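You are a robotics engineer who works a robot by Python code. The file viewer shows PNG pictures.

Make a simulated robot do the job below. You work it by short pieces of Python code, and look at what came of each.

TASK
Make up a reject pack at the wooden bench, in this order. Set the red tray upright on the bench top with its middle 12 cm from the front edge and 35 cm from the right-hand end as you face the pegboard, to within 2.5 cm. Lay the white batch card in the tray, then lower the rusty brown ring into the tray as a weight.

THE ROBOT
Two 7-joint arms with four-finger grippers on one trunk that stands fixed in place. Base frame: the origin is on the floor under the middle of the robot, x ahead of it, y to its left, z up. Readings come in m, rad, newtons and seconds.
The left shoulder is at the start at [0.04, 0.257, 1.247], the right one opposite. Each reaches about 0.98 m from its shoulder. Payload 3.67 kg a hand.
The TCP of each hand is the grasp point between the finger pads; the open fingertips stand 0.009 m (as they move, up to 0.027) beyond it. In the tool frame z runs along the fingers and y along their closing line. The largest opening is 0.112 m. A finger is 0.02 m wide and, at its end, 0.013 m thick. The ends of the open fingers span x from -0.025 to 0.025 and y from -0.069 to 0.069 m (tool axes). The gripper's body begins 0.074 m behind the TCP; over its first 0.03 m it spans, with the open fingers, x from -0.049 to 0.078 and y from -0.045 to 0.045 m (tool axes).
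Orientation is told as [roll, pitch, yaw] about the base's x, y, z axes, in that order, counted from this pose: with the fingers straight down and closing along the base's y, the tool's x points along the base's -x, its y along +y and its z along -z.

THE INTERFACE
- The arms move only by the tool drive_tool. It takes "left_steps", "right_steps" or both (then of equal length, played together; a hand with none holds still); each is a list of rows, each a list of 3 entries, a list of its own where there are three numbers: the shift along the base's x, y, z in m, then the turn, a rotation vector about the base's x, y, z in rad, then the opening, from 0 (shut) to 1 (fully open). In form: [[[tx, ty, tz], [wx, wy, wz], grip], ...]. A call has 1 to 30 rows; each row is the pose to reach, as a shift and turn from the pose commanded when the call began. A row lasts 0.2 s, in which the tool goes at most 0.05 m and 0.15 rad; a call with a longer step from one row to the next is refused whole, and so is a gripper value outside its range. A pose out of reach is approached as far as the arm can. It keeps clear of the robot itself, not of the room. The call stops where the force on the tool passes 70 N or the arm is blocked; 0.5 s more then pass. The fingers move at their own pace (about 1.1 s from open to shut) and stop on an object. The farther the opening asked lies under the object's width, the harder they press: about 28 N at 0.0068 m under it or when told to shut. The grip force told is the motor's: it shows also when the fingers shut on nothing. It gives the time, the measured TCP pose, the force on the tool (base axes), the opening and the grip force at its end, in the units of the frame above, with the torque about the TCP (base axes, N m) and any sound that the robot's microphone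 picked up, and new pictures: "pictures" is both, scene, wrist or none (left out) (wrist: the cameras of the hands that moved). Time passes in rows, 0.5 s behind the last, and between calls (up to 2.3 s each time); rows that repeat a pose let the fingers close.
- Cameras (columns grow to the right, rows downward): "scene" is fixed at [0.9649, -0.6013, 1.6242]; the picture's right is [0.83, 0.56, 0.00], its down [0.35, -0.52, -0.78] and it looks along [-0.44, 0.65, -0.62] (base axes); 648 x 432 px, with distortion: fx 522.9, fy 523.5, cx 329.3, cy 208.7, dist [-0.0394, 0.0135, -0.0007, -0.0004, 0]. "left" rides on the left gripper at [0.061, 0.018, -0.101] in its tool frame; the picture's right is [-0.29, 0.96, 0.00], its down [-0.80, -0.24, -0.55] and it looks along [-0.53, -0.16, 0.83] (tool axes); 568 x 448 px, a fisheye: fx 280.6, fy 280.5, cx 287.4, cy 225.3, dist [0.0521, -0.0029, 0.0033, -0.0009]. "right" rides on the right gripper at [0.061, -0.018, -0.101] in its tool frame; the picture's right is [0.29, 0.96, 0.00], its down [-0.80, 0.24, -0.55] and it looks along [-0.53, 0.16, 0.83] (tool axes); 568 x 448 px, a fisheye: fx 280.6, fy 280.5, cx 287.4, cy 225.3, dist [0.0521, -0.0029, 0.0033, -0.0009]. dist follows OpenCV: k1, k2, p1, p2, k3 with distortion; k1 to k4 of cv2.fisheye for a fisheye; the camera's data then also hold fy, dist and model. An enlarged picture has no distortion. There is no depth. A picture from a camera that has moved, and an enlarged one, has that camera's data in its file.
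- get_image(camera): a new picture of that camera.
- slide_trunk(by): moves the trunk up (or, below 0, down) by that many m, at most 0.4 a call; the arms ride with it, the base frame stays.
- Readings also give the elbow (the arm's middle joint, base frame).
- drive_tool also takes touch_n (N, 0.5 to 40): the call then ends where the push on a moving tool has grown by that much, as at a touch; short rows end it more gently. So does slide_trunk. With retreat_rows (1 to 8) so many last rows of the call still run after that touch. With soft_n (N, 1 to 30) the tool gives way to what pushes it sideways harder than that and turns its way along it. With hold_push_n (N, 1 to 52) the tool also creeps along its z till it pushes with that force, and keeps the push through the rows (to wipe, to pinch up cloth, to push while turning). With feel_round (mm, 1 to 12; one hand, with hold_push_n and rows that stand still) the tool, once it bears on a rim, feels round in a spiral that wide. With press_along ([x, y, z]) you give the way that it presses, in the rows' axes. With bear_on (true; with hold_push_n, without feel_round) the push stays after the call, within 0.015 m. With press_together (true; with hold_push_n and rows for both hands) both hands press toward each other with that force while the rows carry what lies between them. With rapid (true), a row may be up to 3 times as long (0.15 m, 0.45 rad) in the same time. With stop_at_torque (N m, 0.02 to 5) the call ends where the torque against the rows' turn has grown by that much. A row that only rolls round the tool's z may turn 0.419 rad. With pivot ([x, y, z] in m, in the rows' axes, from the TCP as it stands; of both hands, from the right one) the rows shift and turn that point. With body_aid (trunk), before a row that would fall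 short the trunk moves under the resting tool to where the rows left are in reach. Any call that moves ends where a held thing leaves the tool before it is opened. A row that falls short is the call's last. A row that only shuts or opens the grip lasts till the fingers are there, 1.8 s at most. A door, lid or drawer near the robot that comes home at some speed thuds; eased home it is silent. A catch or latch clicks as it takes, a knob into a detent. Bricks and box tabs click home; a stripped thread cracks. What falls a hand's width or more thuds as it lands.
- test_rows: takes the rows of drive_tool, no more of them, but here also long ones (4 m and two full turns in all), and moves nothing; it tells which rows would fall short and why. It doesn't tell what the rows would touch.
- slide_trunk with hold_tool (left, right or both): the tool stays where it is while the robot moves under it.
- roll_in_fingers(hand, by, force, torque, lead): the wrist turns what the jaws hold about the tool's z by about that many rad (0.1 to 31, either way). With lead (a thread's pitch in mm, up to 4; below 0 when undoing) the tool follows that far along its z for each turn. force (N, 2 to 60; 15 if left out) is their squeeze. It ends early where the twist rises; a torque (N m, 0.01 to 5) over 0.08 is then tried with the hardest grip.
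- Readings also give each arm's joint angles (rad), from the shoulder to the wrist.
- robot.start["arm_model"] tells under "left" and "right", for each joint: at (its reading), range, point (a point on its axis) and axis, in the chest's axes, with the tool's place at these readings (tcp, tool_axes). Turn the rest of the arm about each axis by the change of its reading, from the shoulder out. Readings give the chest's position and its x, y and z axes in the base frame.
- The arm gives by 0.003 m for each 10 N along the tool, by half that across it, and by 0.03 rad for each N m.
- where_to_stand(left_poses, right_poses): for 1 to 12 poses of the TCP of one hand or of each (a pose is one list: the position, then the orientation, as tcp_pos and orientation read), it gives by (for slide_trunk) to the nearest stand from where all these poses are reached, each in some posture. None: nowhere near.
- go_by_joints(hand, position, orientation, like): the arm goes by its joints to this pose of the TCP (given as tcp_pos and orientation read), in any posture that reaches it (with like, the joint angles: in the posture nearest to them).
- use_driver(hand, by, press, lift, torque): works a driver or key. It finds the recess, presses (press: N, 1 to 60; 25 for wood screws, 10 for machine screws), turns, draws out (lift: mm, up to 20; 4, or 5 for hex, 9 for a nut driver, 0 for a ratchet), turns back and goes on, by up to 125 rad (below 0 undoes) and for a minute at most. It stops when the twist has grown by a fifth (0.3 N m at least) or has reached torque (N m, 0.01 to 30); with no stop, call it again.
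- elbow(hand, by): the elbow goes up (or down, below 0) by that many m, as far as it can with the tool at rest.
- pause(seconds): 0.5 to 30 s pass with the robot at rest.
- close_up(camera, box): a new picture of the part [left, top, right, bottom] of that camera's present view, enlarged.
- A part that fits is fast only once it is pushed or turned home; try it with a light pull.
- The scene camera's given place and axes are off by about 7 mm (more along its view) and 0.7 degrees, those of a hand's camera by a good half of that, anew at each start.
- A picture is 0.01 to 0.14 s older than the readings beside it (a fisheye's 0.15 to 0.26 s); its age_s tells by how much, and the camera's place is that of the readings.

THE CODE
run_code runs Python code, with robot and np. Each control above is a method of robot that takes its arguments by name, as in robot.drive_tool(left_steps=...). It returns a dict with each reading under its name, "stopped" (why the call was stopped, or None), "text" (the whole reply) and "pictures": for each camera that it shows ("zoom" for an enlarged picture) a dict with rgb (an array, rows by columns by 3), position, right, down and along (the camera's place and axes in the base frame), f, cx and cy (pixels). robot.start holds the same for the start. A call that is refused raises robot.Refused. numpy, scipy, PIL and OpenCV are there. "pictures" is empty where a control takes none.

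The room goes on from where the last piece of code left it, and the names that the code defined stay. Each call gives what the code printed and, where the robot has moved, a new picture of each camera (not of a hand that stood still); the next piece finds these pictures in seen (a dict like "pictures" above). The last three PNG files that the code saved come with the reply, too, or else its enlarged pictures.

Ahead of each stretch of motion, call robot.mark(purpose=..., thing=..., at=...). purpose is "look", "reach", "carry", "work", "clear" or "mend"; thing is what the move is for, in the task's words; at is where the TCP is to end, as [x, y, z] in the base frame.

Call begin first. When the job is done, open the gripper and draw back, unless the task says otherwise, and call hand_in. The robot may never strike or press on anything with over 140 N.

Request:
begin()

```text
The code runs in /workdir/runs/start0.
time: 0.0
left_tcp_pos: [0.4699, 0.194, 1.2319]
left_orientation: [-0.002, 0.002, 0.003]
left_wrist_force: [0.9, 0.3, -0.2]
left_ft_torque: [-0.01, -0.01, -0.01]
left_grip_width: 0.112
left_gripper_force: 0.0
left_joint angles: [1.714, 0.888, -1.206, 1.948, 1.845, -1.97, 1.134]
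left_elbow: [0.2794, 0.5101, 1.291]
right_tcp_pos: [0.5504, -0.1995, 1.2338]
right_orientation: [0.0, 0.002, 0.0]
right_wrist_force: [-0.7, -0.8, 0.0]
right_ft_torque: [-0.03, 0.0, -0.01]
right_grip_width: 0.1119
right_gripper_force: 0.1
right_joint angles: [1.719, 0.777, -1.251, 1.684, -1.41, 1.974, -2.183]
right_elbow: [0.3068, -0.4833, 1.2969]
trunk travel left (down, up): [-0.368, 0.146]
chest position: [0.0058, 0.0, 1.246]
chest axes: [[1.0, 0.0, -0.0047], [0.0, 1.0, -0.0001], [0.0047, 0.0001, 1.0]]
at 0 s; pictures: scene, right, left
```

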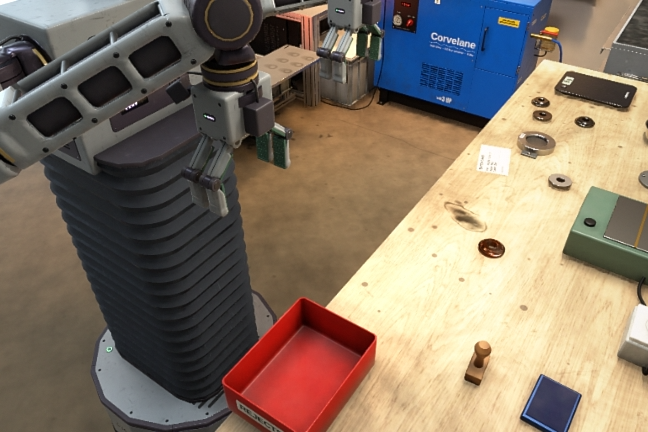

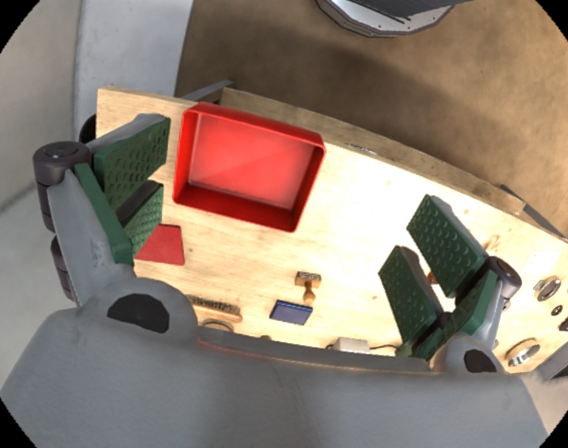

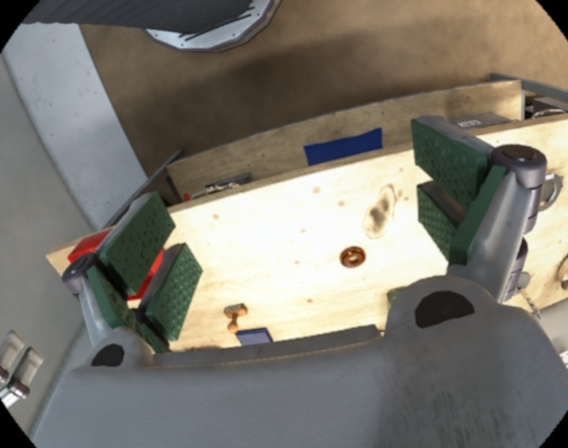

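```python
s=robot.start
print(s.keys())
for k,v in s['pictures'].items():
    print(k,{a:b for a,b in v.items() if a!='rgb'})
print(s['arm_model'])
from PIL import Image
for k,v in s['pictures'].items():
    im=Image.fromarray(v['rgb']); im.resize((im.width*2,im.height*2),Image.LANCZOS).save(f'{k}0.png')
```

```text
dict_keys(['stopped', 'text', 'time', 'left_tcp_pos', 'left_orientation', 'left_wrist_force', 'left_ft_torque', 'left_grip_width', 'left_gripper_force', 'left_joint angles', 'left_elbow', 'right_tcp_pos', 'right_orientation', 'right_wrist_force', 'right_ft_torque', 'right_grip_width', 'right_gripper_force', 'right_joint angles', 'right_elbow', 'trunk travel left (down, up)', 'chest position', 'chest axes', 'pictures', 'arm_model'])
scene {'position': array([ 0.9649, -0.6013,  1.6242]), 'right': array([0.8258, 0.564 , 0.    ]), 'down': array([ 0.3522, -0.5156, -0.7811]), 'along': array([-0.4405,  0.645 , -0.6244]), 'f': 522.9, 'cx': 329.3, 'cy': 208.7, 'fy': 523.5, 'dist': array([-0.0394,  0.0135, -0.0007, -0.0004,  0.    ]), 'model': 'radial', 'age_s': 0.052}
right {'position': array([ 0.488 , -0.2198,  1.3349]), 'right': array([-2.878e-01,  9.577e-01, -8.000e-04]), 'down': array([0.7975, 0.24  , 0.5535]), 'along': array([ 0.5303,  0.1587, -0.8328]), 'f': 280.6, 'cx': 287.4, 'cy': 225.3, 'fy': 280.5, 'dist': array([ 0.0521, -0.0029,  0.0033, -0.0009]), 'model': 'fisheye', 'age_s': 0.201}
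left {'position': array([0.4094, 0.2112, 1.3332]), 'right': array([ 0.2866,  0.958 , -0.002 ]), 'down': array([ 0.7979, -0.2376,  0.5539]), 'along': array([ 0.5302, -0.1603, -0.8326]), 'f': 280.6, 'cx': 287.4, 'cy': 225.3, 'fy': 280.5, 'dist': array([ 0.0521, -0.0029,  0.0033, -0.0009]), 'model': 'fisheye', 'age_s': 0.208}
{'left': {'at': [1.71444, 0.88785, -1.20655, 1.94866, 1.84551, -1.97013, 1.13446], 'range': [[-1.15192, 2.96706], [-0.40143, 2.56563], [-2.56563, 2.56563], [0.03491, 2.51327], [-2.86234, 2.86234], [-2.00713, 2.00713], [-3.00197, 3.00197]], 'point': [[0.0342, 0.181, 0.0011], [0.0342, 0.2565, 0.0011], [0.1, 0.3383, 0.0109], [0.275, 0.51, 0.0488], [0.3512, 0.4197, 0.1073], [0.4564, 0.193, 0.2139], [0.4568, 0.193, 0.1589]], 'axis': [[0.0, -1.0, -0.0001], [-0.1478, -0.0001, 0.989], [-0.6241, -0.7758, -0.0933], [0.4115, -0.2248, -0.8833], [-0.3871, 0.8342, -0.3927], [-0.9058, -0.4236, -0.007], [-0.0081, 0.0008, 1.0]], 'slides': [False, False, False, False, False, False, False], 'tcp': [0.4582, 0.1928, -0.0076], 'tool_axes': [[-1.0, -0.0011, -0.0081], [-0.0011, 1.0, -0.0008], [0.0081, -0.0008, -1.0]]}, 'right': {'at': [1.71863, 0.77632, -1.25175, 1.68389, -1.40953, 1.97327, -2.18393], 'range': [[-1.15192, 2.96706], [-0.40143, 2.56563], [-2.56563, 2.56563], [0.03491, 2.51327], [-2.86234, 2.86234], [-2.00713, 2.00713], [-3.00197, 3.00197]], 'point': [[0.0342, -0.1812, 0.0011], [0.0342, -0.2566, 0.0011], [0.1085, -0.3305, 0.0125], [0.3018, -0.481, 0.0525], [0.394, -0.4048, 0.1081], [0.537, -0.2005, 0.2157], [0.5375, -0.2004, 0.1607]], 'axis': [[0.0, -1.0, -0.0001], [0.1519, 0.0001, -0.9884], [0.7053, -0.7006, 0.1084], [-0.3614, -0.2238, 0.9051], [0.5264, 0.7522, 0.3962], [-0.8176, 0.5757, -0.0068], [0.0084, 0.0002, -1.0]], 'slides': [False, False, False, False,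 False, False, False], 'tcp': [0.5388, -0.2004, -0.0057], 'tool_axes': [[-1.0, 0.0004, -0.0084], [0.0003, 1.0, 0.0002], [0.0084, 0.0002, -1.0]]}}
at 0 s; pictures: scene0.png, right0.png, left0.png
```

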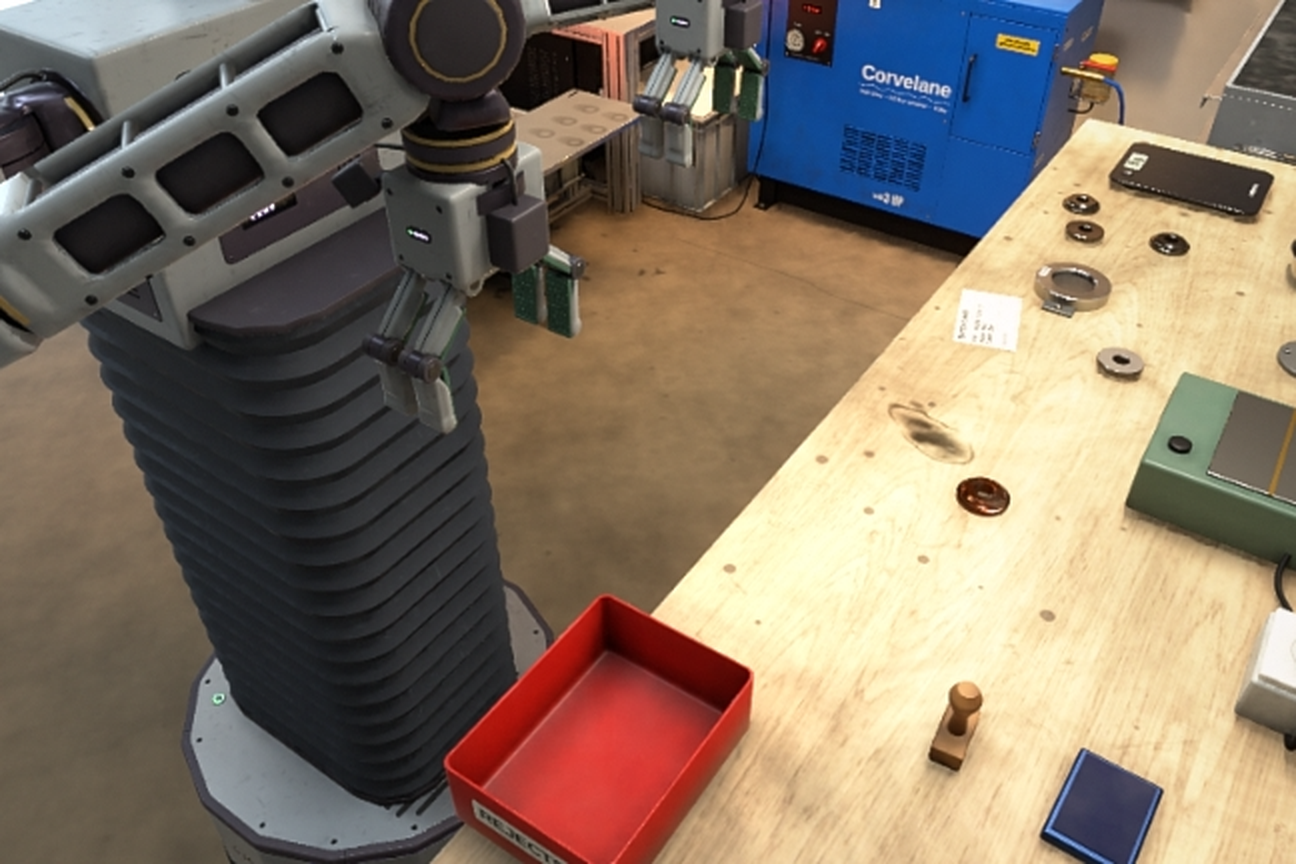

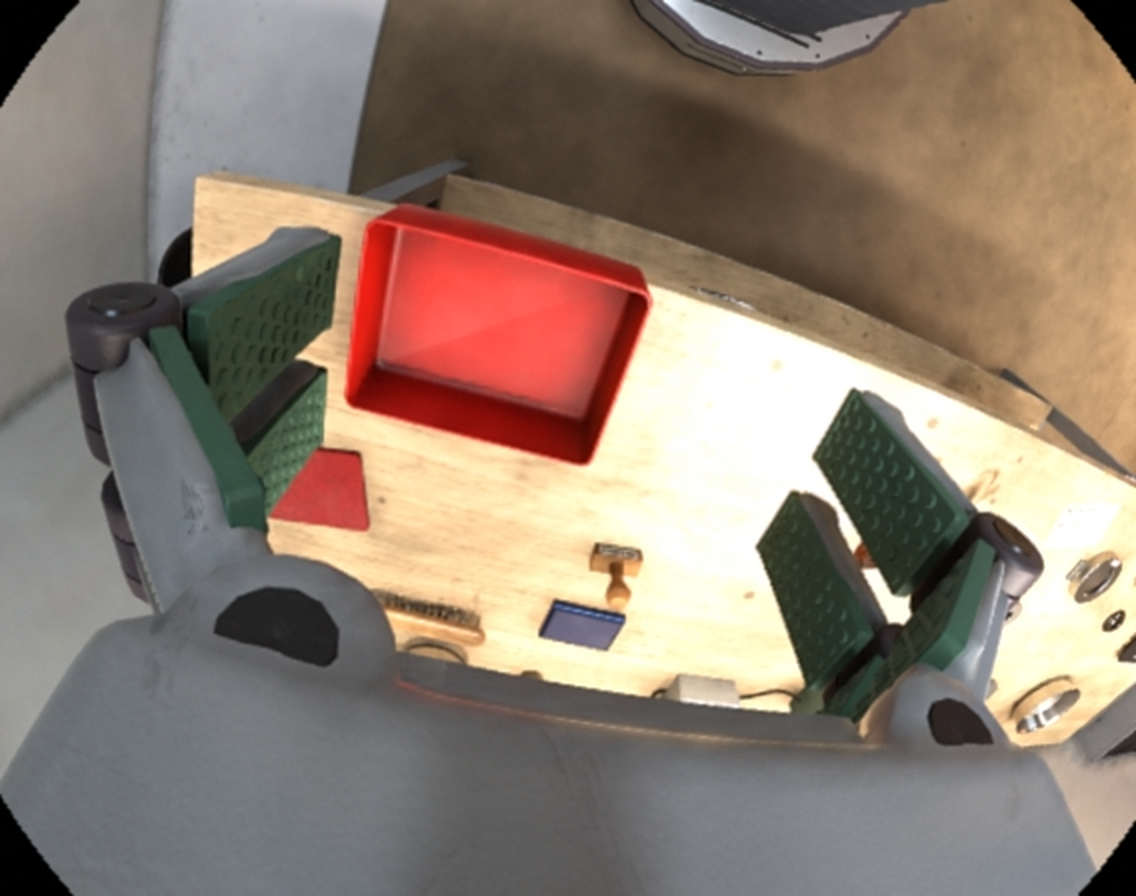

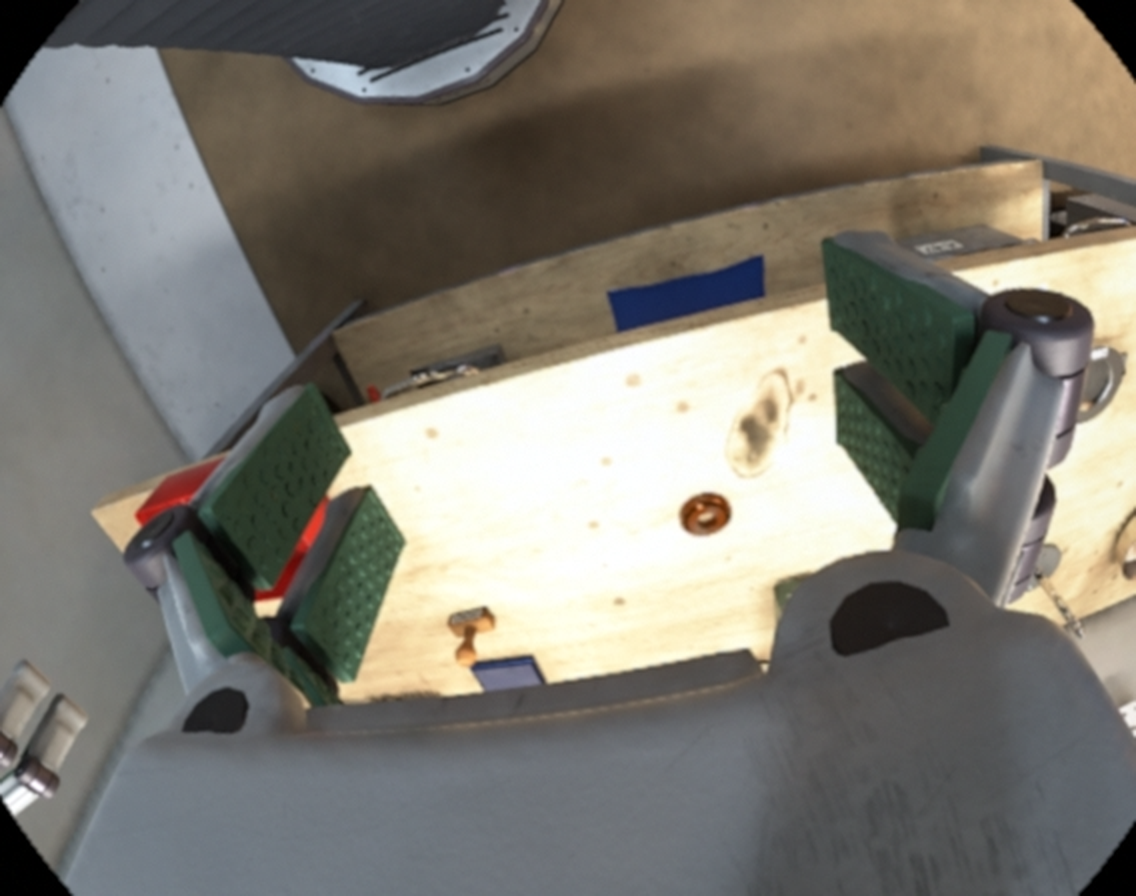

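```python
import cv2
from scipy.spatial.transform import Rotation as Rot
def ray(p,uv):
    uv=np.array(uv,float).reshape(-1,1,2)
    K=np.array([[p['f'],0,p['cx']],[0,p.get('fy',p['f']),p['cy']],[0,0,1]])
    m=p.get('model')
    if m=='fisheye':
        n=cv2.fisheye.undistortPoints(uv,K,np.array(p['dist'],float)).reshape(-1,2)
    elif m=='radial':
        n=cv2.undistortPoints(uv,K,np.array(p['dist'],float)).reshape(-1,2)
    else:
        n=np.c_[(uv[:,0,0]-K[0,2])/K[0,0],(uv[:,0,1]-K[1,2])/K[1,1]]
    d=n[:,:1]*np.array(p['right'])+n[:,1:]*np.array(p['down'])+np.array(p['along'])
    d/=np.linalg.norm(d,axis=1,keepdims=True)
    return d if len(d)>1 else d[0]
def onz(p,uv,z):
    d=np.atleast_2d(ray(p,uv)); o=np.array(p['position'])
    r=o+d*((z-o[2])/d[:,2:3])
    return r if len(r)>1 else r[0]
def proj(p,X):
    X=np.atleast_2d(np.array(X,float))-np.array(p['position'])
    c=np.c_[X@np.array(p['right']),X@np.array(p['down']),X@np.array(p['along'])]
    K=np.array([[p['f'],0,p['cx']],[0,p.get('fy',p['f']),p['cy']],[0,0,1]])
    m=p.get('model')
    if m=='fisheye':
        r=cv2.fisheye.projectPoints(c.reshape(-1,1,3),np.zeros(3),np.zeros(3),K,np.array(p['dist'],float))[0].reshape(-1,2)
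    elif m=='radial':
        r=cv2.projectPoints(c,np.zeros(3),np.zeros(3),K,np.array(p['dist'],float))[0].reshape(-1,2)
    else:
        r=np.c_[c[:,0]/c[:,2]*K[0,0]+K[0,2],c[:,1]/c[:,2]*K[1,1]+K[1,2]]
    return r if len(r)>1 else r[0]
def tri(*obs):
    A=np.zeros((3,3));b=np.zeros(3);L=[]
    for p,uv in obs:
        d=ray(p,uv);o=np.array(p['position']);M=np.eye(3)-np.outer(d,d);A+=M;b+=M@o;L.append((M,o))
    X=np.linalg.solve(A,b)
    return X,[round(float(np.linalg.norm(M@(X-o))),4) for M,o in L]
np.set_printoptions(precision=4,suppress=True)
P0=s['pictures']
Z={}
def zoom(name,cam,box):
    r=robot.close_up(camera=cam,box=box); p=r['pictures']['zoom']; Z[name]=p
    Image.fromarray(p['rgb']).save(name+'.png'); print(name,p['rgb'].shape,{a:b for a,b in p.items() if a!='rgb'}); return p
zoom('s_card','scene',[450,115,570,195]);zoom('s_ring','scene',[440,210,548,282]);zoom('s_tray','scene',[195,282,420,432])
```

```text
s_card (436, 648, 3) {'position': array([ 0.9649, -0.6013,  1.6242]), 'right': array([0.8258, 0.564 , 0.    ]), 'down': array([ 0.3522, -0.5156, -0.7811]), 'along': array([-0.4405,  0.645 , -0.6244]), 'f': 2777.9, 'cx': -642.7, 'cy': 505.1, 'age_s': 0.052}
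s_ring (436, 648, 3) {'position': array([ 0.9649, -0.6013,  1.6242]), 'right': array([0.8258, 0.564 , 0.    ]), 'down': array([ 0.3522, -0.5156, -0.7811]), 'along': array([-0.4405,  0.645 , -0.6244]), 'f': 3094.8, 'cx': -656.6, 'cy': -4.5, 'age_s': 0.052}
s_tray (436, 648, 3) {'position': array([ 0.9649, -0.6013,  1.6242]), 'right': array([0.8258, 0.564 , 0.    ]), 'down': array([ 0.3522, -0.5156, -0.7811]), 'along': array([-0.4405,  0.645 , -0.6244]), 'f': 1492.7, 'cx': 386.7, 'cy': -208.1, 'age_s': 0.052}
at 0 s; pictures: s_card.png, s_ring.png, s_tray.png
```

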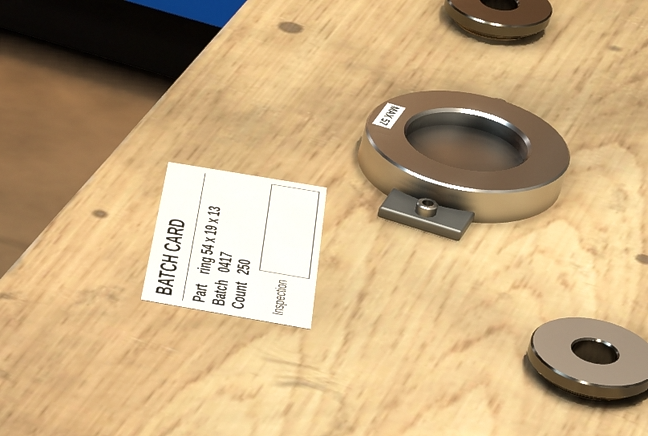

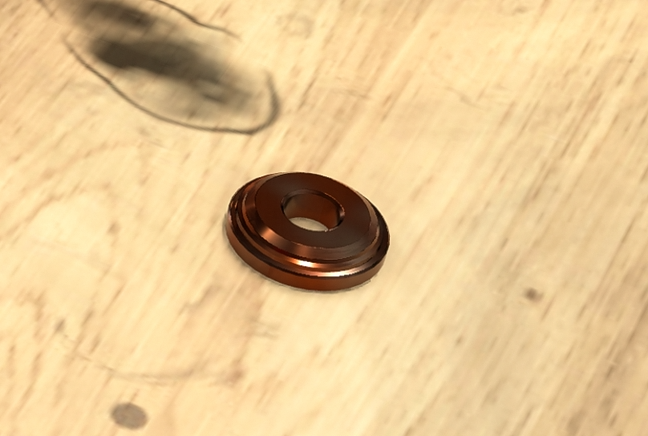

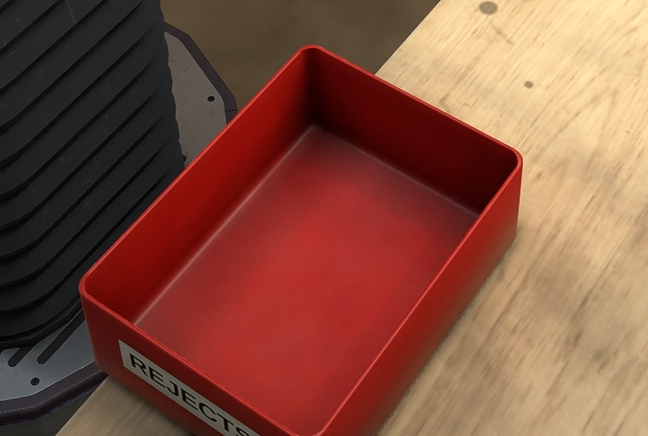

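```python
zoom('s_far','scene',[498,50,648,150]);zoom('r_tray','right',[80,60,340,265]);zoom('r_card','right',[468,215,568,295])
```

```text
s_far (436, 648, 3) {'position': array([ 0.9649, -0.6013,  1.6242]), 'right': array([0.8258, 0.564 , 0.    ]), 'down': array([ 0.3522, -0.5156, -0.7811]), 'along': array([-0.4405,  0.645 , -0.6244]), 'f': 2194.6, 'cx': -711.5, 'cy': 679.2, 'age_s': 0.052}
r_tray (568, 568, 3) {'position': array([ 0.488 , -0.2198,  1.3349]), 'right': array([-0.2878,  0.9577, -0.0008]), 'down': array([0.7975, 0.24  , 0.5535]), 'along': array([ 0.5303,  0.1587, -0.8328]), 'f': 469.5, 'cx': 469.0, 'cy': 431.1, 'age_s': 0.201}
r_card (568, 568, 3) {'position': array([ 0.488 , -0.2198,  1.3349]), 'right': array([-0.2878,  0.9577, -0.0008]), 'down': array([0.7975, 0.24  , 0.5535]), 'along': array([ 0.5303,  0.1587, -0.8328]), 'f': 787.2, 'cx': -575.2, 'cy': 162.1, 'age_s': 0.201}
at 0 s; pictures: s_far.png, r_tray.png, r_card.png
```

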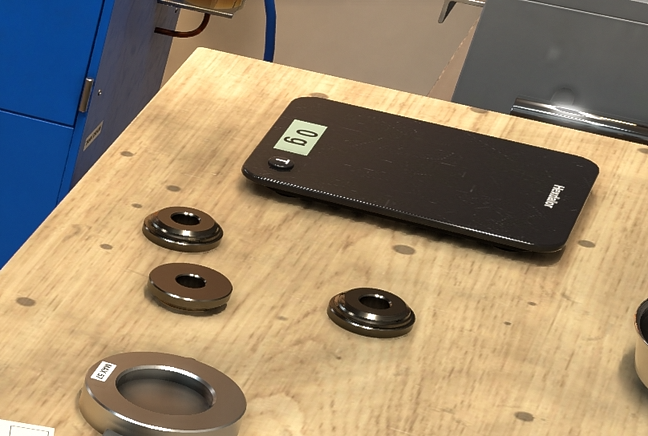

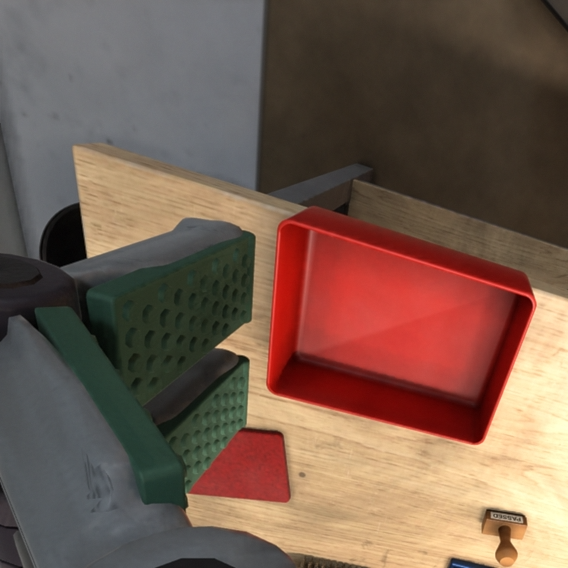

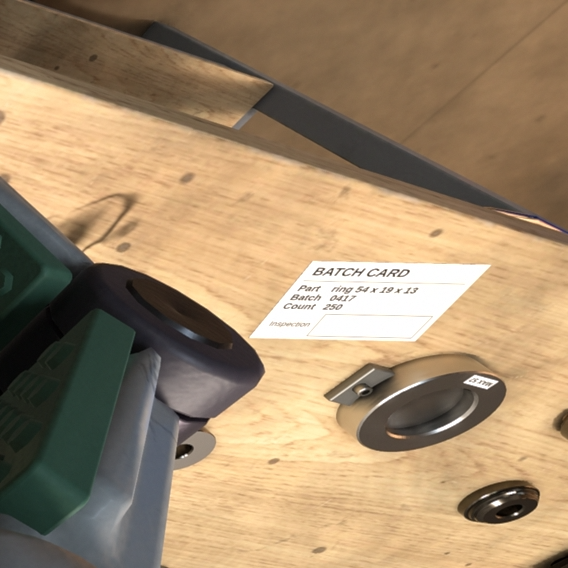

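```python
zoom('l_mid','left',[190,140,430,330]);zoom('s_mid','scene',[330,170,570,330]);zoom('r_mid','right',[280,130,520,320])
```

```text
l_mid (568, 568, 3) {'position': array([0.4094, 0.2112, 1.3332]), 'right': array([ 0.2866,  0.958 , -0.002 ]), 'down': array([ 0.7979, -0.2376,  0.5539]), 'along': array([ 0.5302, -0.1603, -0.8326]), 'f': 599.1, 'cx': 224.4, 'cy': 258.8, 'age_s': 0.208}
s_mid (436, 648, 3) {'position': array([ 0.9649, -0.6013,  1.6242]), 'right': array([0.8258, 0.564 , 0.    ]), 'down': array([ 0.3522, -0.5156, -0.7811]), 'along': array([-0.4405,  0.645 , -0.6244]), 'f': 1396.6, 'cx': -1.9, 'cy': 106.4, 'age_s': 0.052}
r_mid (568, 568, 3) {'position': array([ 0.488 , -0.2198,  1.3349]), 'right': array([-0.2878,  0.9577, -0.0008]), 'down': array([0.7975, 0.24  , 0.5535]), 'along': array([ 0.5303,  0.1587, -0.8328]), 'f': 512.6, 'cx': 13.8, 'cy': 284.6, 'age_s': 0.201}
at 0 s; pictures: l_mid.png, s_mid.png, r_mid.png
```

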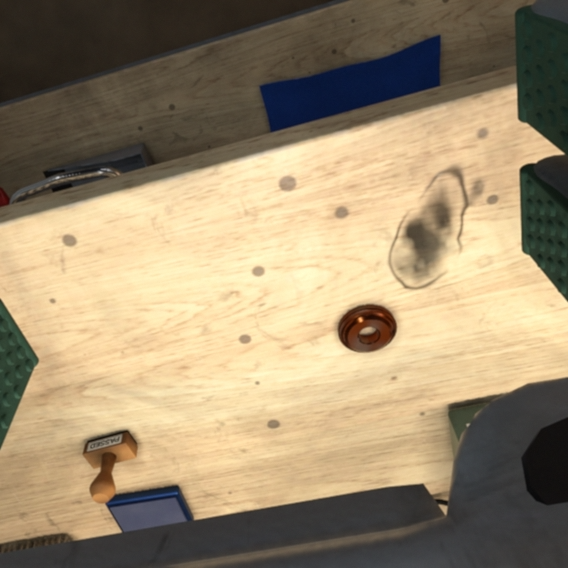

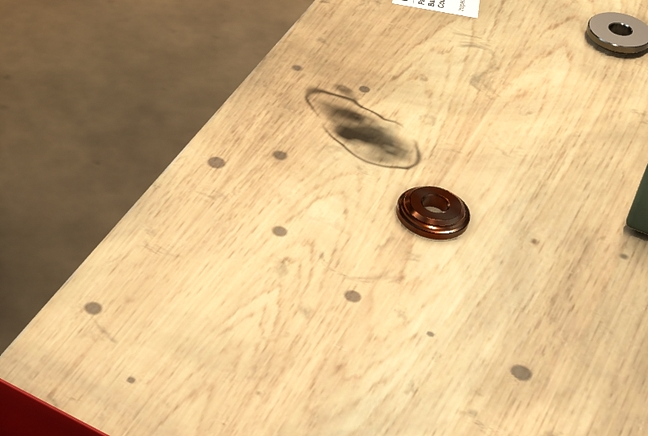

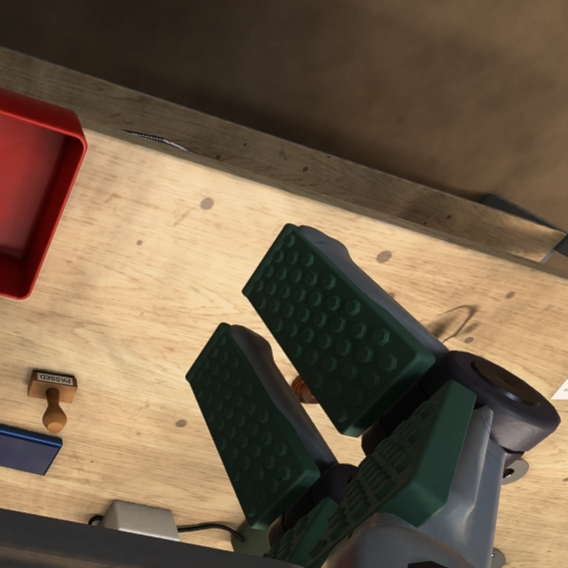

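```python
K={'A':[('s_mid',(93,308)),('l_mid',(69.5,240.5)),('r_mid',(207,203.5))],
'B':[('s_mid',(216,162)),('l_mid',(288,184)),('r_mid',(384,257))],
'C':[('s_mid',(280,155)),('l_mid',(341.5,212.5))],
'D':[('s_mid',(279,231)),('l_mid',(258,271))],
'E':[('s_mid',(353,296)),('l_mid',(245,339))],
'F':[('s_mid',(521,372.5)),('l_mid',(273.5,424)),('r_mid',(180.5,423.5))],
'G':[('s_mid',(131,380)),('l_mid',(52.5,300.5)),('r_mid',(139,243))],
'H':[('s_mid',(297,68)),('l_mid',(482.5,133)),('r_mid',(510,295)),('r_card',(187,178))],
'I':[('s_mid',(364,89)),('l_mid',(492.5,199.5)),('r_mid',(469,340)),('r_card',(123,247))],
'c1':[('s_card',(141.5,299.5)),('r_card',(312,261.5))],
'c2':[('s_card',(168.5,162.5)),('r_card',(490,265))],
'c3':[('s_card',(327,187)),('r_card',(417,342))],
'c4':[('s_card',(311,328.5)),('r_card',(250,337.5))],
}
for k,v in K.items():
    print(k,*tri(*[(Z[n],uv) for n,uv in v]))
    w=[(Z[n],uv) for n,uv in v if n[0]!='s']
    if len(set(n[0] for n,uv in v))==3: print('   hands only',*tri(*w))
```

```text
A [0.6316 0.0062 0.8938] [0.0037, 0.0023, 0.0048]
   hands only [0.6281 0.0074 0.9013] [0.0008, 0.0008]
B [0.6313 0.1982 0.896 ] [0.0055, 0.0017, 0.0061]
   hands only [0.6276 0.1974 0.9052] [0.0005, 0.0005]
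C [0.6719 0.2329 0.8922] [0.0017, 0.0017]
D [0.7096 0.1507 0.8929] [0.0014, 0.0014]
E [0.7828 0.1183 0.8938] [0.0013, 0.0013]
F [0.9043 0.1174 0.8973] [0.0044, 0.0009, 0.0045]
   hands only [0.8997 0.118  0.9031] [0.0007, 0.0007]
G [ 0.6875 -0.0365  0.8939] [0.0031, 0.0021, 0.0041]
   hands only [ 0.6838 -0.0351  0.9005] [0.0002, 0.0002]
H [0.6305 0.3508 0.8989] [0.0088, 0.0018, 0.0049, 0.005]
   hands only [0.6271 0.3466 0.9079] [0.0, 0.0, 0.0001]
I [0.691  0.3548 0.8996] [0.0087, 0.0016, 0.005, 0.0045]
   hands only [0.6871 0.351  0.9079] [0.0002, 0.0003, 0.0002]
c1 [0.662  0.4926 0.8973] [0.0074, 0.0074]
c2 [0.6272 0.6118 0.8998] [0.008, 0.008]
c3 [0.7005 0.6328 0.9011] [0.0085, 0.0085]
c4 [0.7353 0.5137 0.8978] [0.0076, 0.0076]
at 0 s; pictures: none, as the robot has not moved
```

```python
zoom('l_edge','left',[470,260,568,400]);zoom('r_corner','right',[70,65,210,170]);zoom('s_right','scene',[498,140,648,400])
```

```text
l_edge (568, 568, 3) {'position': array([0.4094, 0.2112, 1.3332]), 'right': array([ 0.2866,  0.958 , -0.002 ]), 'down': array([ 0.7979, -0.2376,  0.5539]), 'along': array([ 0.5302, -0.1603, -0.8326]), 'f': 594.6, 'cx': -442.8, 'cy': -73.0, 'age_s': 0.208}
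r_corner (568, 568, 3) {'position': array([ 0.488 , -0.2198,  1.3349]), 'right': array([-0.2878,  0.9577, -0.0008]), 'down': array([0.7975, 0.24  , 0.5535]), 'along': array([ 0.5303,  0.1587, -0.8328]), 'f': 731.1, 'cx': 776.2, 'cy': 644.5, 'age_s': 0.201}
s_right (436, 648, 3) {'position': array([ 0.9649, -0.6013,  1.6242]), 'right': array([0.8258, 0.564 , 0.    ]), 'down': array([ 0.3522, -0.5156, -0.7811]), 'along': array([-0.4405,  0.645 , -0.6244]), 'f': 863.4, 'cx': 84.8, 'cy': 114.6, 'age_s': 0.052}
at 0 s; pictures: l_edge.png, r_corner.png, s_right.png
```

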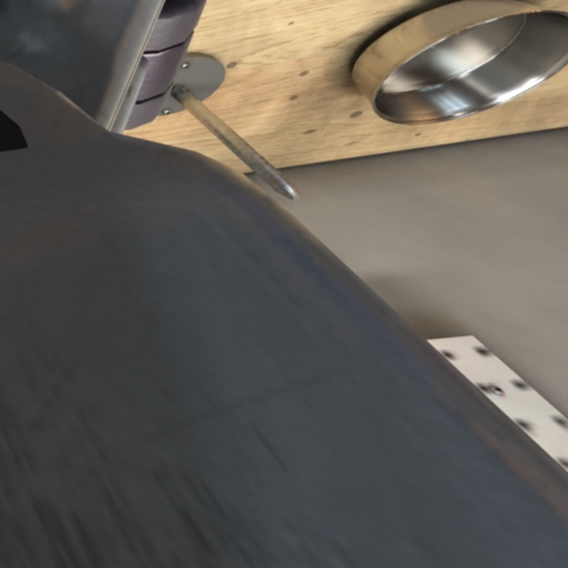

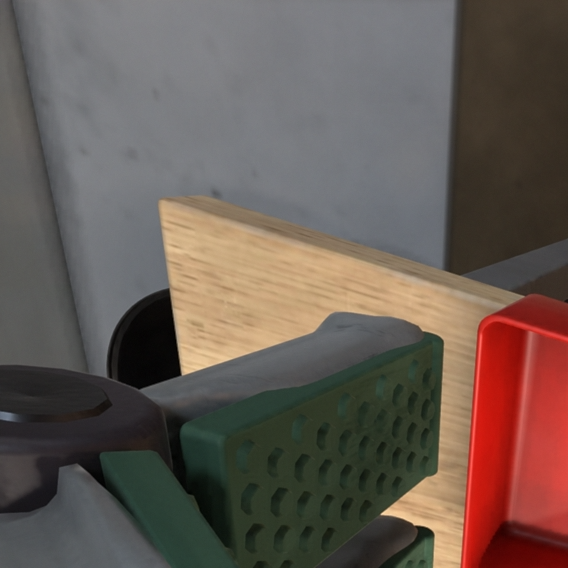

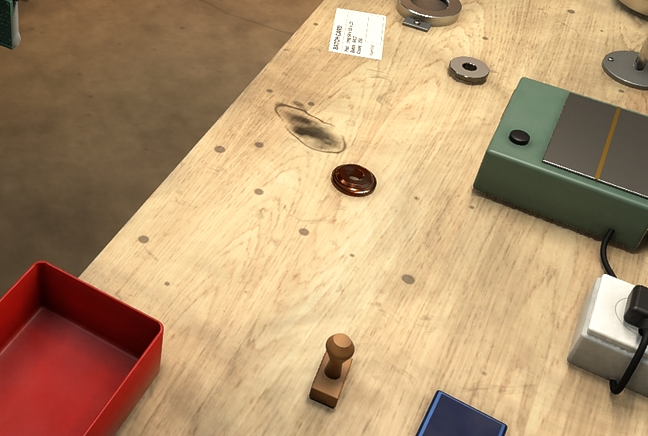

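```python
zb=0.90
print('corner',onz(Z['r_corner'],(159.5,200),zb),onz(Z['r_corner'],(180,372),zb),onz(Z['r_corner'],(490,308),zb))
print('corner L',onz(P0['left'],(46,256),zb))
print('edge l_mid',onz(Z['l_mid'],[(0,222),(270,147),(515,81)],zb))
print('edge r_mid',onz(Z['r_mid'],[(90,131),(300,197),(560,279)],zb))
print('edge scene',onz(Z['s_mid'],[(2,352),(313,2)],zb),onz(Z['s_card'],[(0,277),(246,0)],zb),onz(Z['s_far'],(197,47),zb))
T={'t1':[('s_tray',(309,43)),('r_tray',(537,297))],
't2':[('s_tray',(525,154)),('r_tray',(483,445))],
't3':[('s_tray',(77,290)),('r_tray',(279,218))]}
for k,v in T.items(): print(k,*tri(*[(Z[n],uv) for n,uv in v]))
print('peg', ray(Z['l_edge'],(472,336)), onz(Z['l_edge'],[(280,168),(560,128)],zb))
```

```text
corner [ 0.5952 -0.5157  0.9   ] [ 0.6839 -0.5179  0.9   ] [ 0.5984 -0.3505  0.9   ]
corner L [ 0.5973 -0.5067  0.9   ]
edge l_mid [[ 0.5964 -0.0412  0.9   ]
 [ 0.5959  0.1913  0.9   ]
 [ 0.5971  0.3739  0.9   ]]
edge r_mid [[ 0.5962 -0.12    0.9   ]
 [ 0.5974  0.086   0.9   ]
 [ 0.5993  0.3896  0.9   ]]
edge scene [[ 0.6072 -0.0728  0.9   ]
 [ 0.6058  0.436   0.9   ]] [[0.6051 0.4558 0.9   ]
 [0.6041 0.7787 0.9   ]] [0.6021 1.2609 0.9   ]
t1 [ 0.5884 -0.1318  0.9534] [0.0001, 0.0001]
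t2 [ 0.7377 -0.132   0.9593] [0.0017, 0.0017]
t3 [ 0.5896 -0.3352  0.9564] [0.0034, 0.0034]
peg [ 0.7757  0.5869 -0.232 ] [[1.2623 0.8554 0.9   ]
 [1.2663 1.1294 0.9   ]]
at 0 s; pictures: none, as the robot has not moved
```

```python
from PIL import ImageDraw
R0=np.diag([-1.,1,-1])
def Rtool(o): return Rot.from_euler('xyz',o).as_matrix()@R0
def ori(R): return Rot.from_matrix(R@R0.T).as_euler('xyz')
def overlay(p,pts,name,lines=None,scale=2):
    im=Image.fromarray(p['rgb']); im=im.resize((im.width*scale,im.height*scale),Image.LANCZOS); d=ImageDraw.Draw(im)
    if pts is not None and len(pts):
        for u,v in (np.atleast_2d(proj(p,pts))+0.5)*scale-0.5:
            d.line([u-5,v,u+5,v],fill=(0,255,255));d.line([u,v-5,u,v+5],fill=(0,255,255))
    for a,b in lines or []:
        q=(proj(p,np.linspace(a,b,20))+0.5)*scale-0.5
        d.line([tuple(x) for x in q],fill=(0,255,0))
    im.save(name+'.png')
tips=np.array([[x,y,0.009] for x in(-.025,-.005,.005,.025) for y in(-.056,.056)])
def zq(name,cam,box):
    r=robot.close_up(camera=cam,box=box); p=r['pictures']['zoom']; Z[name]=p; return p
Wr=np.array(s['right_tcp_pos'])+tips@Rtool(s['right_orientation']).T
Wl=np.array(s['left_tcp_pos'])+tips@Rtool(s['left_orientation']).T
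overlay(zq('s_gr','scene',[160,115,325,225]),Wr,'a')
overlay(zq('s_gl','scene',[295,15,403,87]),Wl,'b')
overlay(P0['left'],Wl,'c')
```

```text
at 0 s; pictures: a.png, b.png, c.png
```

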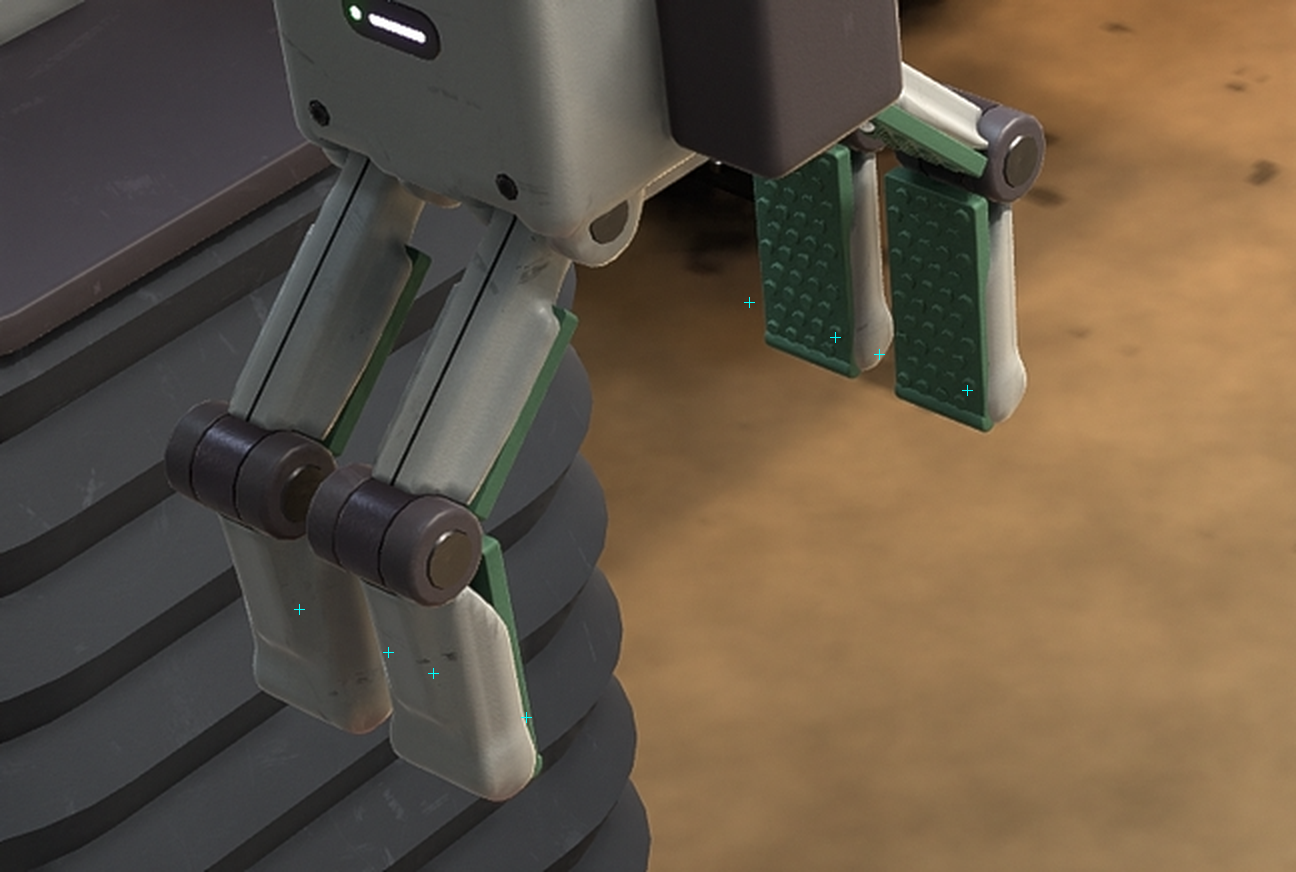

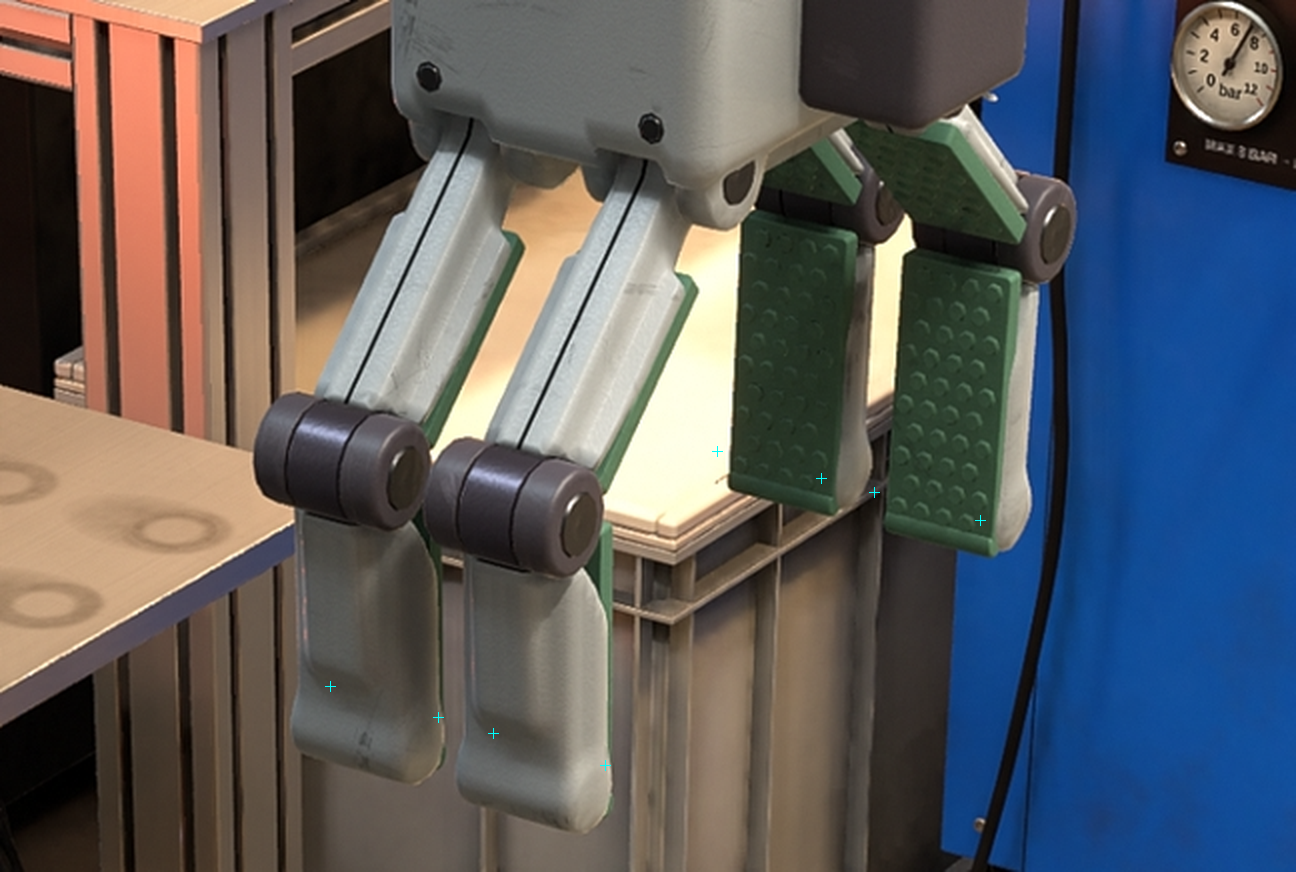

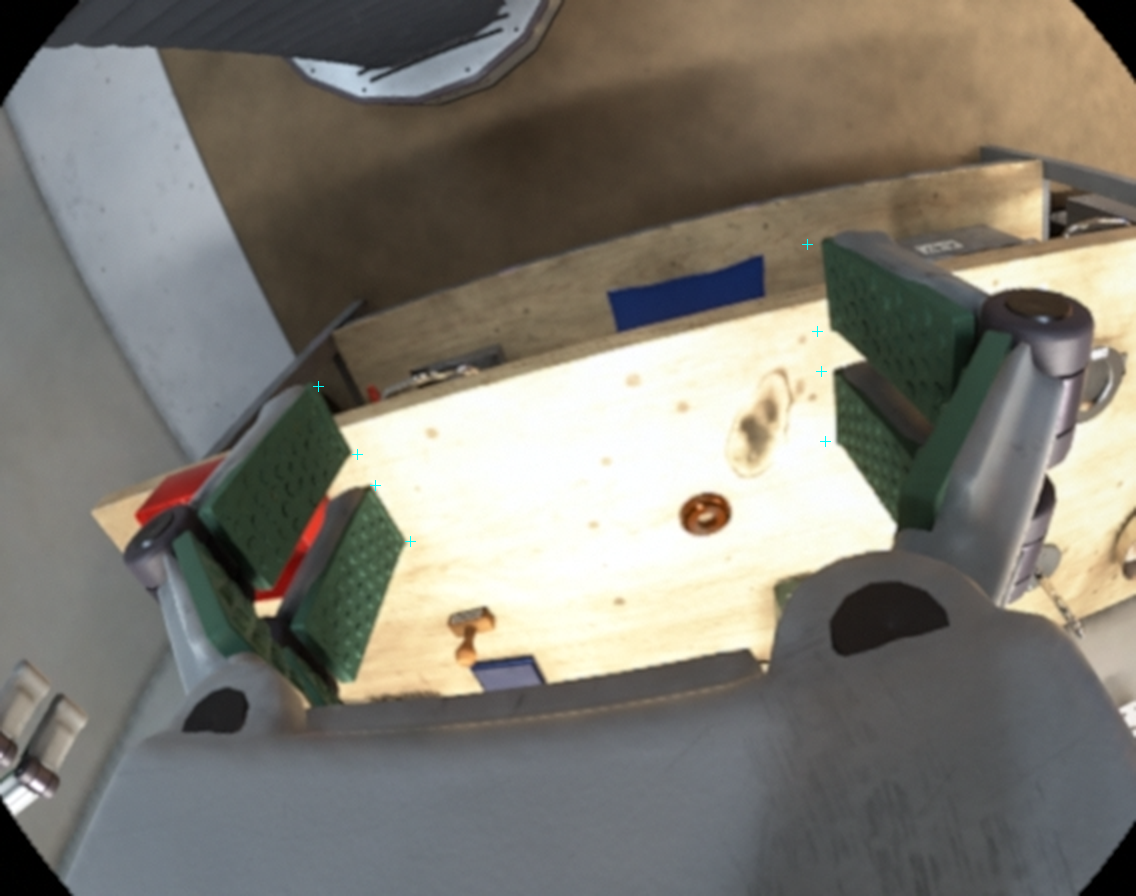

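```python
from scipy.optimize import least_squares
CAL={'s':np.zeros(6),'l':np.zeros(6),'r':np.zeros(6)}
def corr(p,c):
    A=np.c_[p['right'],p['down'],p['along']]
    u,_,vt=np.linalg.svd(A);A=u@vt
    B=A@Rot.from_rotvec(c[:3]).as_matrix()
    q=dict(p);q['position']=np.array(p['position'])+A@c[3:];q['right'],q['down'],q['along']=B.T
    return q
def C(n): return corr(Z[n],CAL[n[0]])
Z['l_0']=P0['left'];Z['r_0']=P0['right'];Z['s_0']=P0['scene']
h=lambda u,v:((u+.5)/2-.5,(v+.5)/2-.5)
xs=(.025,.005,-.005,-.025)
PR=(np.array(s['right_tcp_pos']),Rtool(s['right_orientation']));PL=(np.array(s['left_tcp_pos']),Rtool(s['left_orientation']))
TIP=[]
for n,P,sg,uvs in [('r_mid',PR,1,[(289,224),(242,291),(221,323),(186,376)]),('r_tray',PR,-1,[(255,233),(252,321),(249,358),(247,424)]),
 ('l_0',PL,-1,[h(310,385),h(351,453),h(370,487),h(405,542)]),('l_0',PL,1,[h(823,240),h(831,327),h(835,371),h(837,441)]),
 ('s_gr',PR,1,[h(765,342),h(853,378),h(895,394),h(987,432)]),('s_gl',PL,1,[h(729,488),h(833,515),h(885,528),h(993,556)])]:
    for x,uv in zip(xs,uvs): TIP.append((n,P,x,sg,uv))
K['corner']=[('r_corner',(159.5,200)),('l_0',h(92,512))]
ZB_PRIOR=[0.9,0.05]
def BA():
    keys=list(K)
    x0=np.r_[np.zeros(18),0.9,0.009,0.056,np.concatenate([onz(Z[K[k][0][0]],K[k][0][1],0.9)[:2] for k in keys])]
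    pre={}
    def nr(n,uv):
        if (n,uv) not in pre:
            p=Z[n];A=np.c_[p['right'],p['down'],p['along']];pre[(n,uv)]=np.linalg.solve(A,ray(p,uv))
        return pre[(n,uv)]
    def f(x):
        cal={'s':x[:6],'l':x[6:12],'r':x[12:18]};r=[];cc={}
        def res(n,uv,X,sig):
            if n not in cc:
                q=corr(Z[n],cal[n[0]]);cc[n]=(q['position'],np.c_[q['right'],q['down'],q['along']])
            o,B=cc[n];v=B.T@(X-o);v/=np.linalg.norm(v);r.extend((v-nr(n,uv))/sig)
        for i,k in enumerate(keys):
            X=np.r_[x[21+2*i:23+2*i],x[18]]
            for n,uv in K[k]: res(n,uv,X,0.0007 if n[0]=='s' else 0.002)
        for n,P,xx,sg,uv in TIP: res(n,uv,P[0]+P[1]@np.array([xx,sg*x[20],x[19]]),0.0015 if n[0]=='s' else 0.005)
        r.extend(x[:6]/[.01,.01,.01,.006,.006,.01])
        for j in(6,12): r.extend(x[j:j+6]/[.006,.006,.006,.003,.003,.005])
        r.extend([(x[18]-ZB_PRIOR[0])/ZB_PRIOR[1],(x[19]-.009)/.001,(x[20]-.056)/.001])
        return np.array(r)
    o=least_squares(f,x0);x=o.x
    CAL.update({'s':x[:6],'l':x[6:12],'r':x[12:18]})
    print('cost',o.cost,len(o.fun),'max',abs(o.fun).max());print(CAL,x[18:21])
    return x[18],{k:x[21+2*i:23+2*i] for i,k in enumerate(keys)}
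zb,KP=BA();print(KP)
print('corner',onz(C('r_corner'),[(159.5,200),(180,372),(490,308)],zb))
print('edge l_mid',onz(C('l_mid'),[(0,222),(270,147),(515,81)],zb))
print('edge r_mid',onz(C('r_mid'),[(90,131),(300,197),(560,279)],zb))
print('edge scene',onz(C('s_mid'),[(2,352),(313,2)],zb),onz(C('s_card'),[(0,277),(246,0)],zb),onz(C('s_far'),(197,47),zb))
for k,v in T.items(): print(k,*tri(*[(C(n),uv) for n,uv in v]))
print('ring',tri((C('s_ring'),(312,211)),(C('l_mid'),(369,335))))
```

```text
cost 7.60159680299635 201 max 1.2039909269277373
{'s': array([ 0.    ,  0.0022,  0.0029, -0.0044, -0.0072,  0.0015]), 'l': array([-0.0011, -0.0067, -0.005 ,  0.0004, -0.0002,  0.0038]), 'r': array([ 0.0037, -0.0057, -0.0056,  0.0009,  0.0023,  0.0058])} [0.9003 0.009  0.0567]
{'A': array([0.6299, 0.0037]), 'B': array([0.6298, 0.1936]), 'C': array([0.668 , 0.2298]), 'D': array([0.7051, 0.1492]), 'E': array([0.7777, 0.1174]), 'F': array([0.8997, 0.1146]), 'G': array([ 0.6849, -0.0384]), 'H': array([0.6302, 0.344 ]), 'I': array([0.69  , 0.3485]), 'c1': array([0.6613, 0.4844]), 'c2': array([0.627 , 0.6061]), 'c3': array([0.6997, 0.6282]), 'c4': array([0.734 , 0.5057]), 'corner': array([ 0.5994, -0.5157])}
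corner [[ 0.5994 -0.5159  0.9003]
 [ 0.6877 -0.5179  0.9003]
 [ 0.6019 -0.3508  0.9003]]
edge l_mid [[ 0.5972 -0.044   0.9003]
 [ 0.5958  0.1877  0.9003]
 [ 0.5962  0.3684  0.9003]]
edge r_mid [[ 0.599  -0.1223  0.9003]
 [ 0.5993  0.0802  0.9003]
 [ 0.6002  0.3757  0.9003]]
edge scene [[ 0.5995 -0.0664  0.9003]
 [ 0.6     0.4451  0.9003]] [[0.5994 0.4651 0.9003]
 [0.5996 0.7895 0.9003]] [0.5994 1.2738 0.9003]
t1 [ 0.5879 -0.1361  0.9678] [0.0007, 0.0007]
t2 [ 0.7333 -0.1344  0.9688] [0.0002, 0.0002]
t3 [ 0.5886 -0.3331  0.9682] [0.001, 0.001]
ring (array([0.7942, 0.23  , 0.9123]), [0.0001, 0.0001])
at 0 s; pictures: none, as the robot has not moved
```

```python
def boxl(c,hx,hy,z,yaw=0):
    R=Rot.from_euler('z',yaw).as_matrix()
    P=[np.r_[c[:2],z]+R@np.array([a*hx,b*hy,0]) for a,b in[(1,1),(1,-1),(-1,-1),(-1,1)]]
    return [(P[i],P[(i+1)%4]) for i in range(4)]
L=boxl([.661,-.2345],.075,.1,.97)+boxl([.661,-.2345],.075,.1,.9)
overlay(C('s_tray'),None,'a',L);overlay(C('r_tray'),None,'b',L)
ST=dict(s)
def upd(r):
    ST.update({k:v for k,v in r.items() if k!='pictures'});return r
def pose(hand): return np.array(ST[hand+'_tcp_pos']),Rtool(ST[hand+'_orientation'])
from scipy.special import comb
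def ease(t):  # gentle start and end
    return 0.5-0.5*np.cos(np.pi*np.asarray(t))
def plan(hand,ctrl,R1=None,g0=None,g1=None,n=None,vmax=.045,wmax=.135,rspan=(0,1),gspan=(0,1),p0=None,Ra=None):
    pp,RR=pose(hand)
    p0=pp if p0 is None else np.array(p0);Ra=RR if Ra is None else Ra
    Pc=np.array([p0]+[np.array(c,float) for c in ctrl]);m=len(Pc)-1
    u=np.linspace(0,1,400)[:,None];B=sum(comb(m,i)*u**i*(1-u)**(m-i)*Pc[i] for i in range(m+1))
    S=np.r_[0,np.cumsum(np.linalg.norm(np.diff(B,axis=0),axis=1))]+np.linspace(0,1e-9,400)
    w=np.zeros(3) if R1 is None else Rot.from_matrix(R1@Ra.T).as_rotvec()
    g1=g0 if g1 is None else g1
    for N in ([n] if n else range(2,200)):
        t=np.arange(N+1)/N;e=ease(t)
        X=np.c_[[np.interp(e*S[-1],S,B[:,k]) for k in range(3)]].T-p0
        W=ease(np.clip((t-rspan[0])/(rspan[1]-rspan[0]),0,1))[:,None]*w
        G=g0+(g1-g0)*np.clip((t-gspan[0])/(gspan[1]-gspan[0]),0,1)
        if np.linalg.norm(np.diff(X,axis=0),axis=1).max()<=vmax and np.linalg.norm(np.diff(W,axis=0),axis=1).max()<=wmax: break
    return [[X[i].tolist(),W[i].tolist(),float(G[i])] for i in range(1,N+1)]
def show(r,hand):
    print('stopped:',r.get('stopped'),'t',r.get('time'))
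    for k in('tcp_pos','orientation','wrist_force','ft_torque','grip_width','gripper_force','joint angles','elbow'): print('  ',k,r.get(hand+'_'+k))
    for k in r:
        if not k.startswith(('left_','right_')) and k not in('stopped','time','text','pictures','chest axes'): print('  ',k,r[k])
rows=plan('right',[(0.661,-0.3335,1.17),(0.661,-0.3335,1.08),(0.661,-0.3335,0.961)],Rtool([0,0,0]),1,.4,gspan=(0,.6))
print(len(rows));print(robot.test_rows(right_steps=rows)['text'])
print(robot.where_to_stand(right_poses=[[0.661,-0.3335,0.961,0,0,0],[0.72,-0.267,0.961,0,0,0]])['text'])
for P in ([0.794,0.23,0.925,0,0,0],[0.794,0.23,0.925,0,-0.1,0],[0.794,0.23,0.925,0,-0.2,0],[0.71,-0.15,0.925,0,-0.1,-0.5],[0.71,-0.15,0.925,0,-0.2,-0.5],[0.71,-0.15,0.925,0,-0.3,-0.5],[0.68,0.556,0.92,0,0,0.28]):
    print(P,robot.where_to_stand(left_poses=[P])['text'])
```

```text
13
every row is in reach
by: 0.0
[0.794, 0.23, 0.925, 0, 0, 0] by: None
[0.794, 0.23, 0.925, 0, -0.1, 0] by: None
[0.794, 0.23, 0.925, 0, -0.2, 0] by: -0.1
[0.71, -0.15, 0.925, 0, -0.1, -0.5] by: None
[0.71, -0.15, 0.925, 0, -0.2, -0.5] by: None
[0.71, -0.15, 0.925, 0, -0.3, -0.5] by: None
[0.68, 0.556, 0.92, 0, 0, 0.28] by: -0.1
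at 0 s; pictures: scene, a.png, b.png
```

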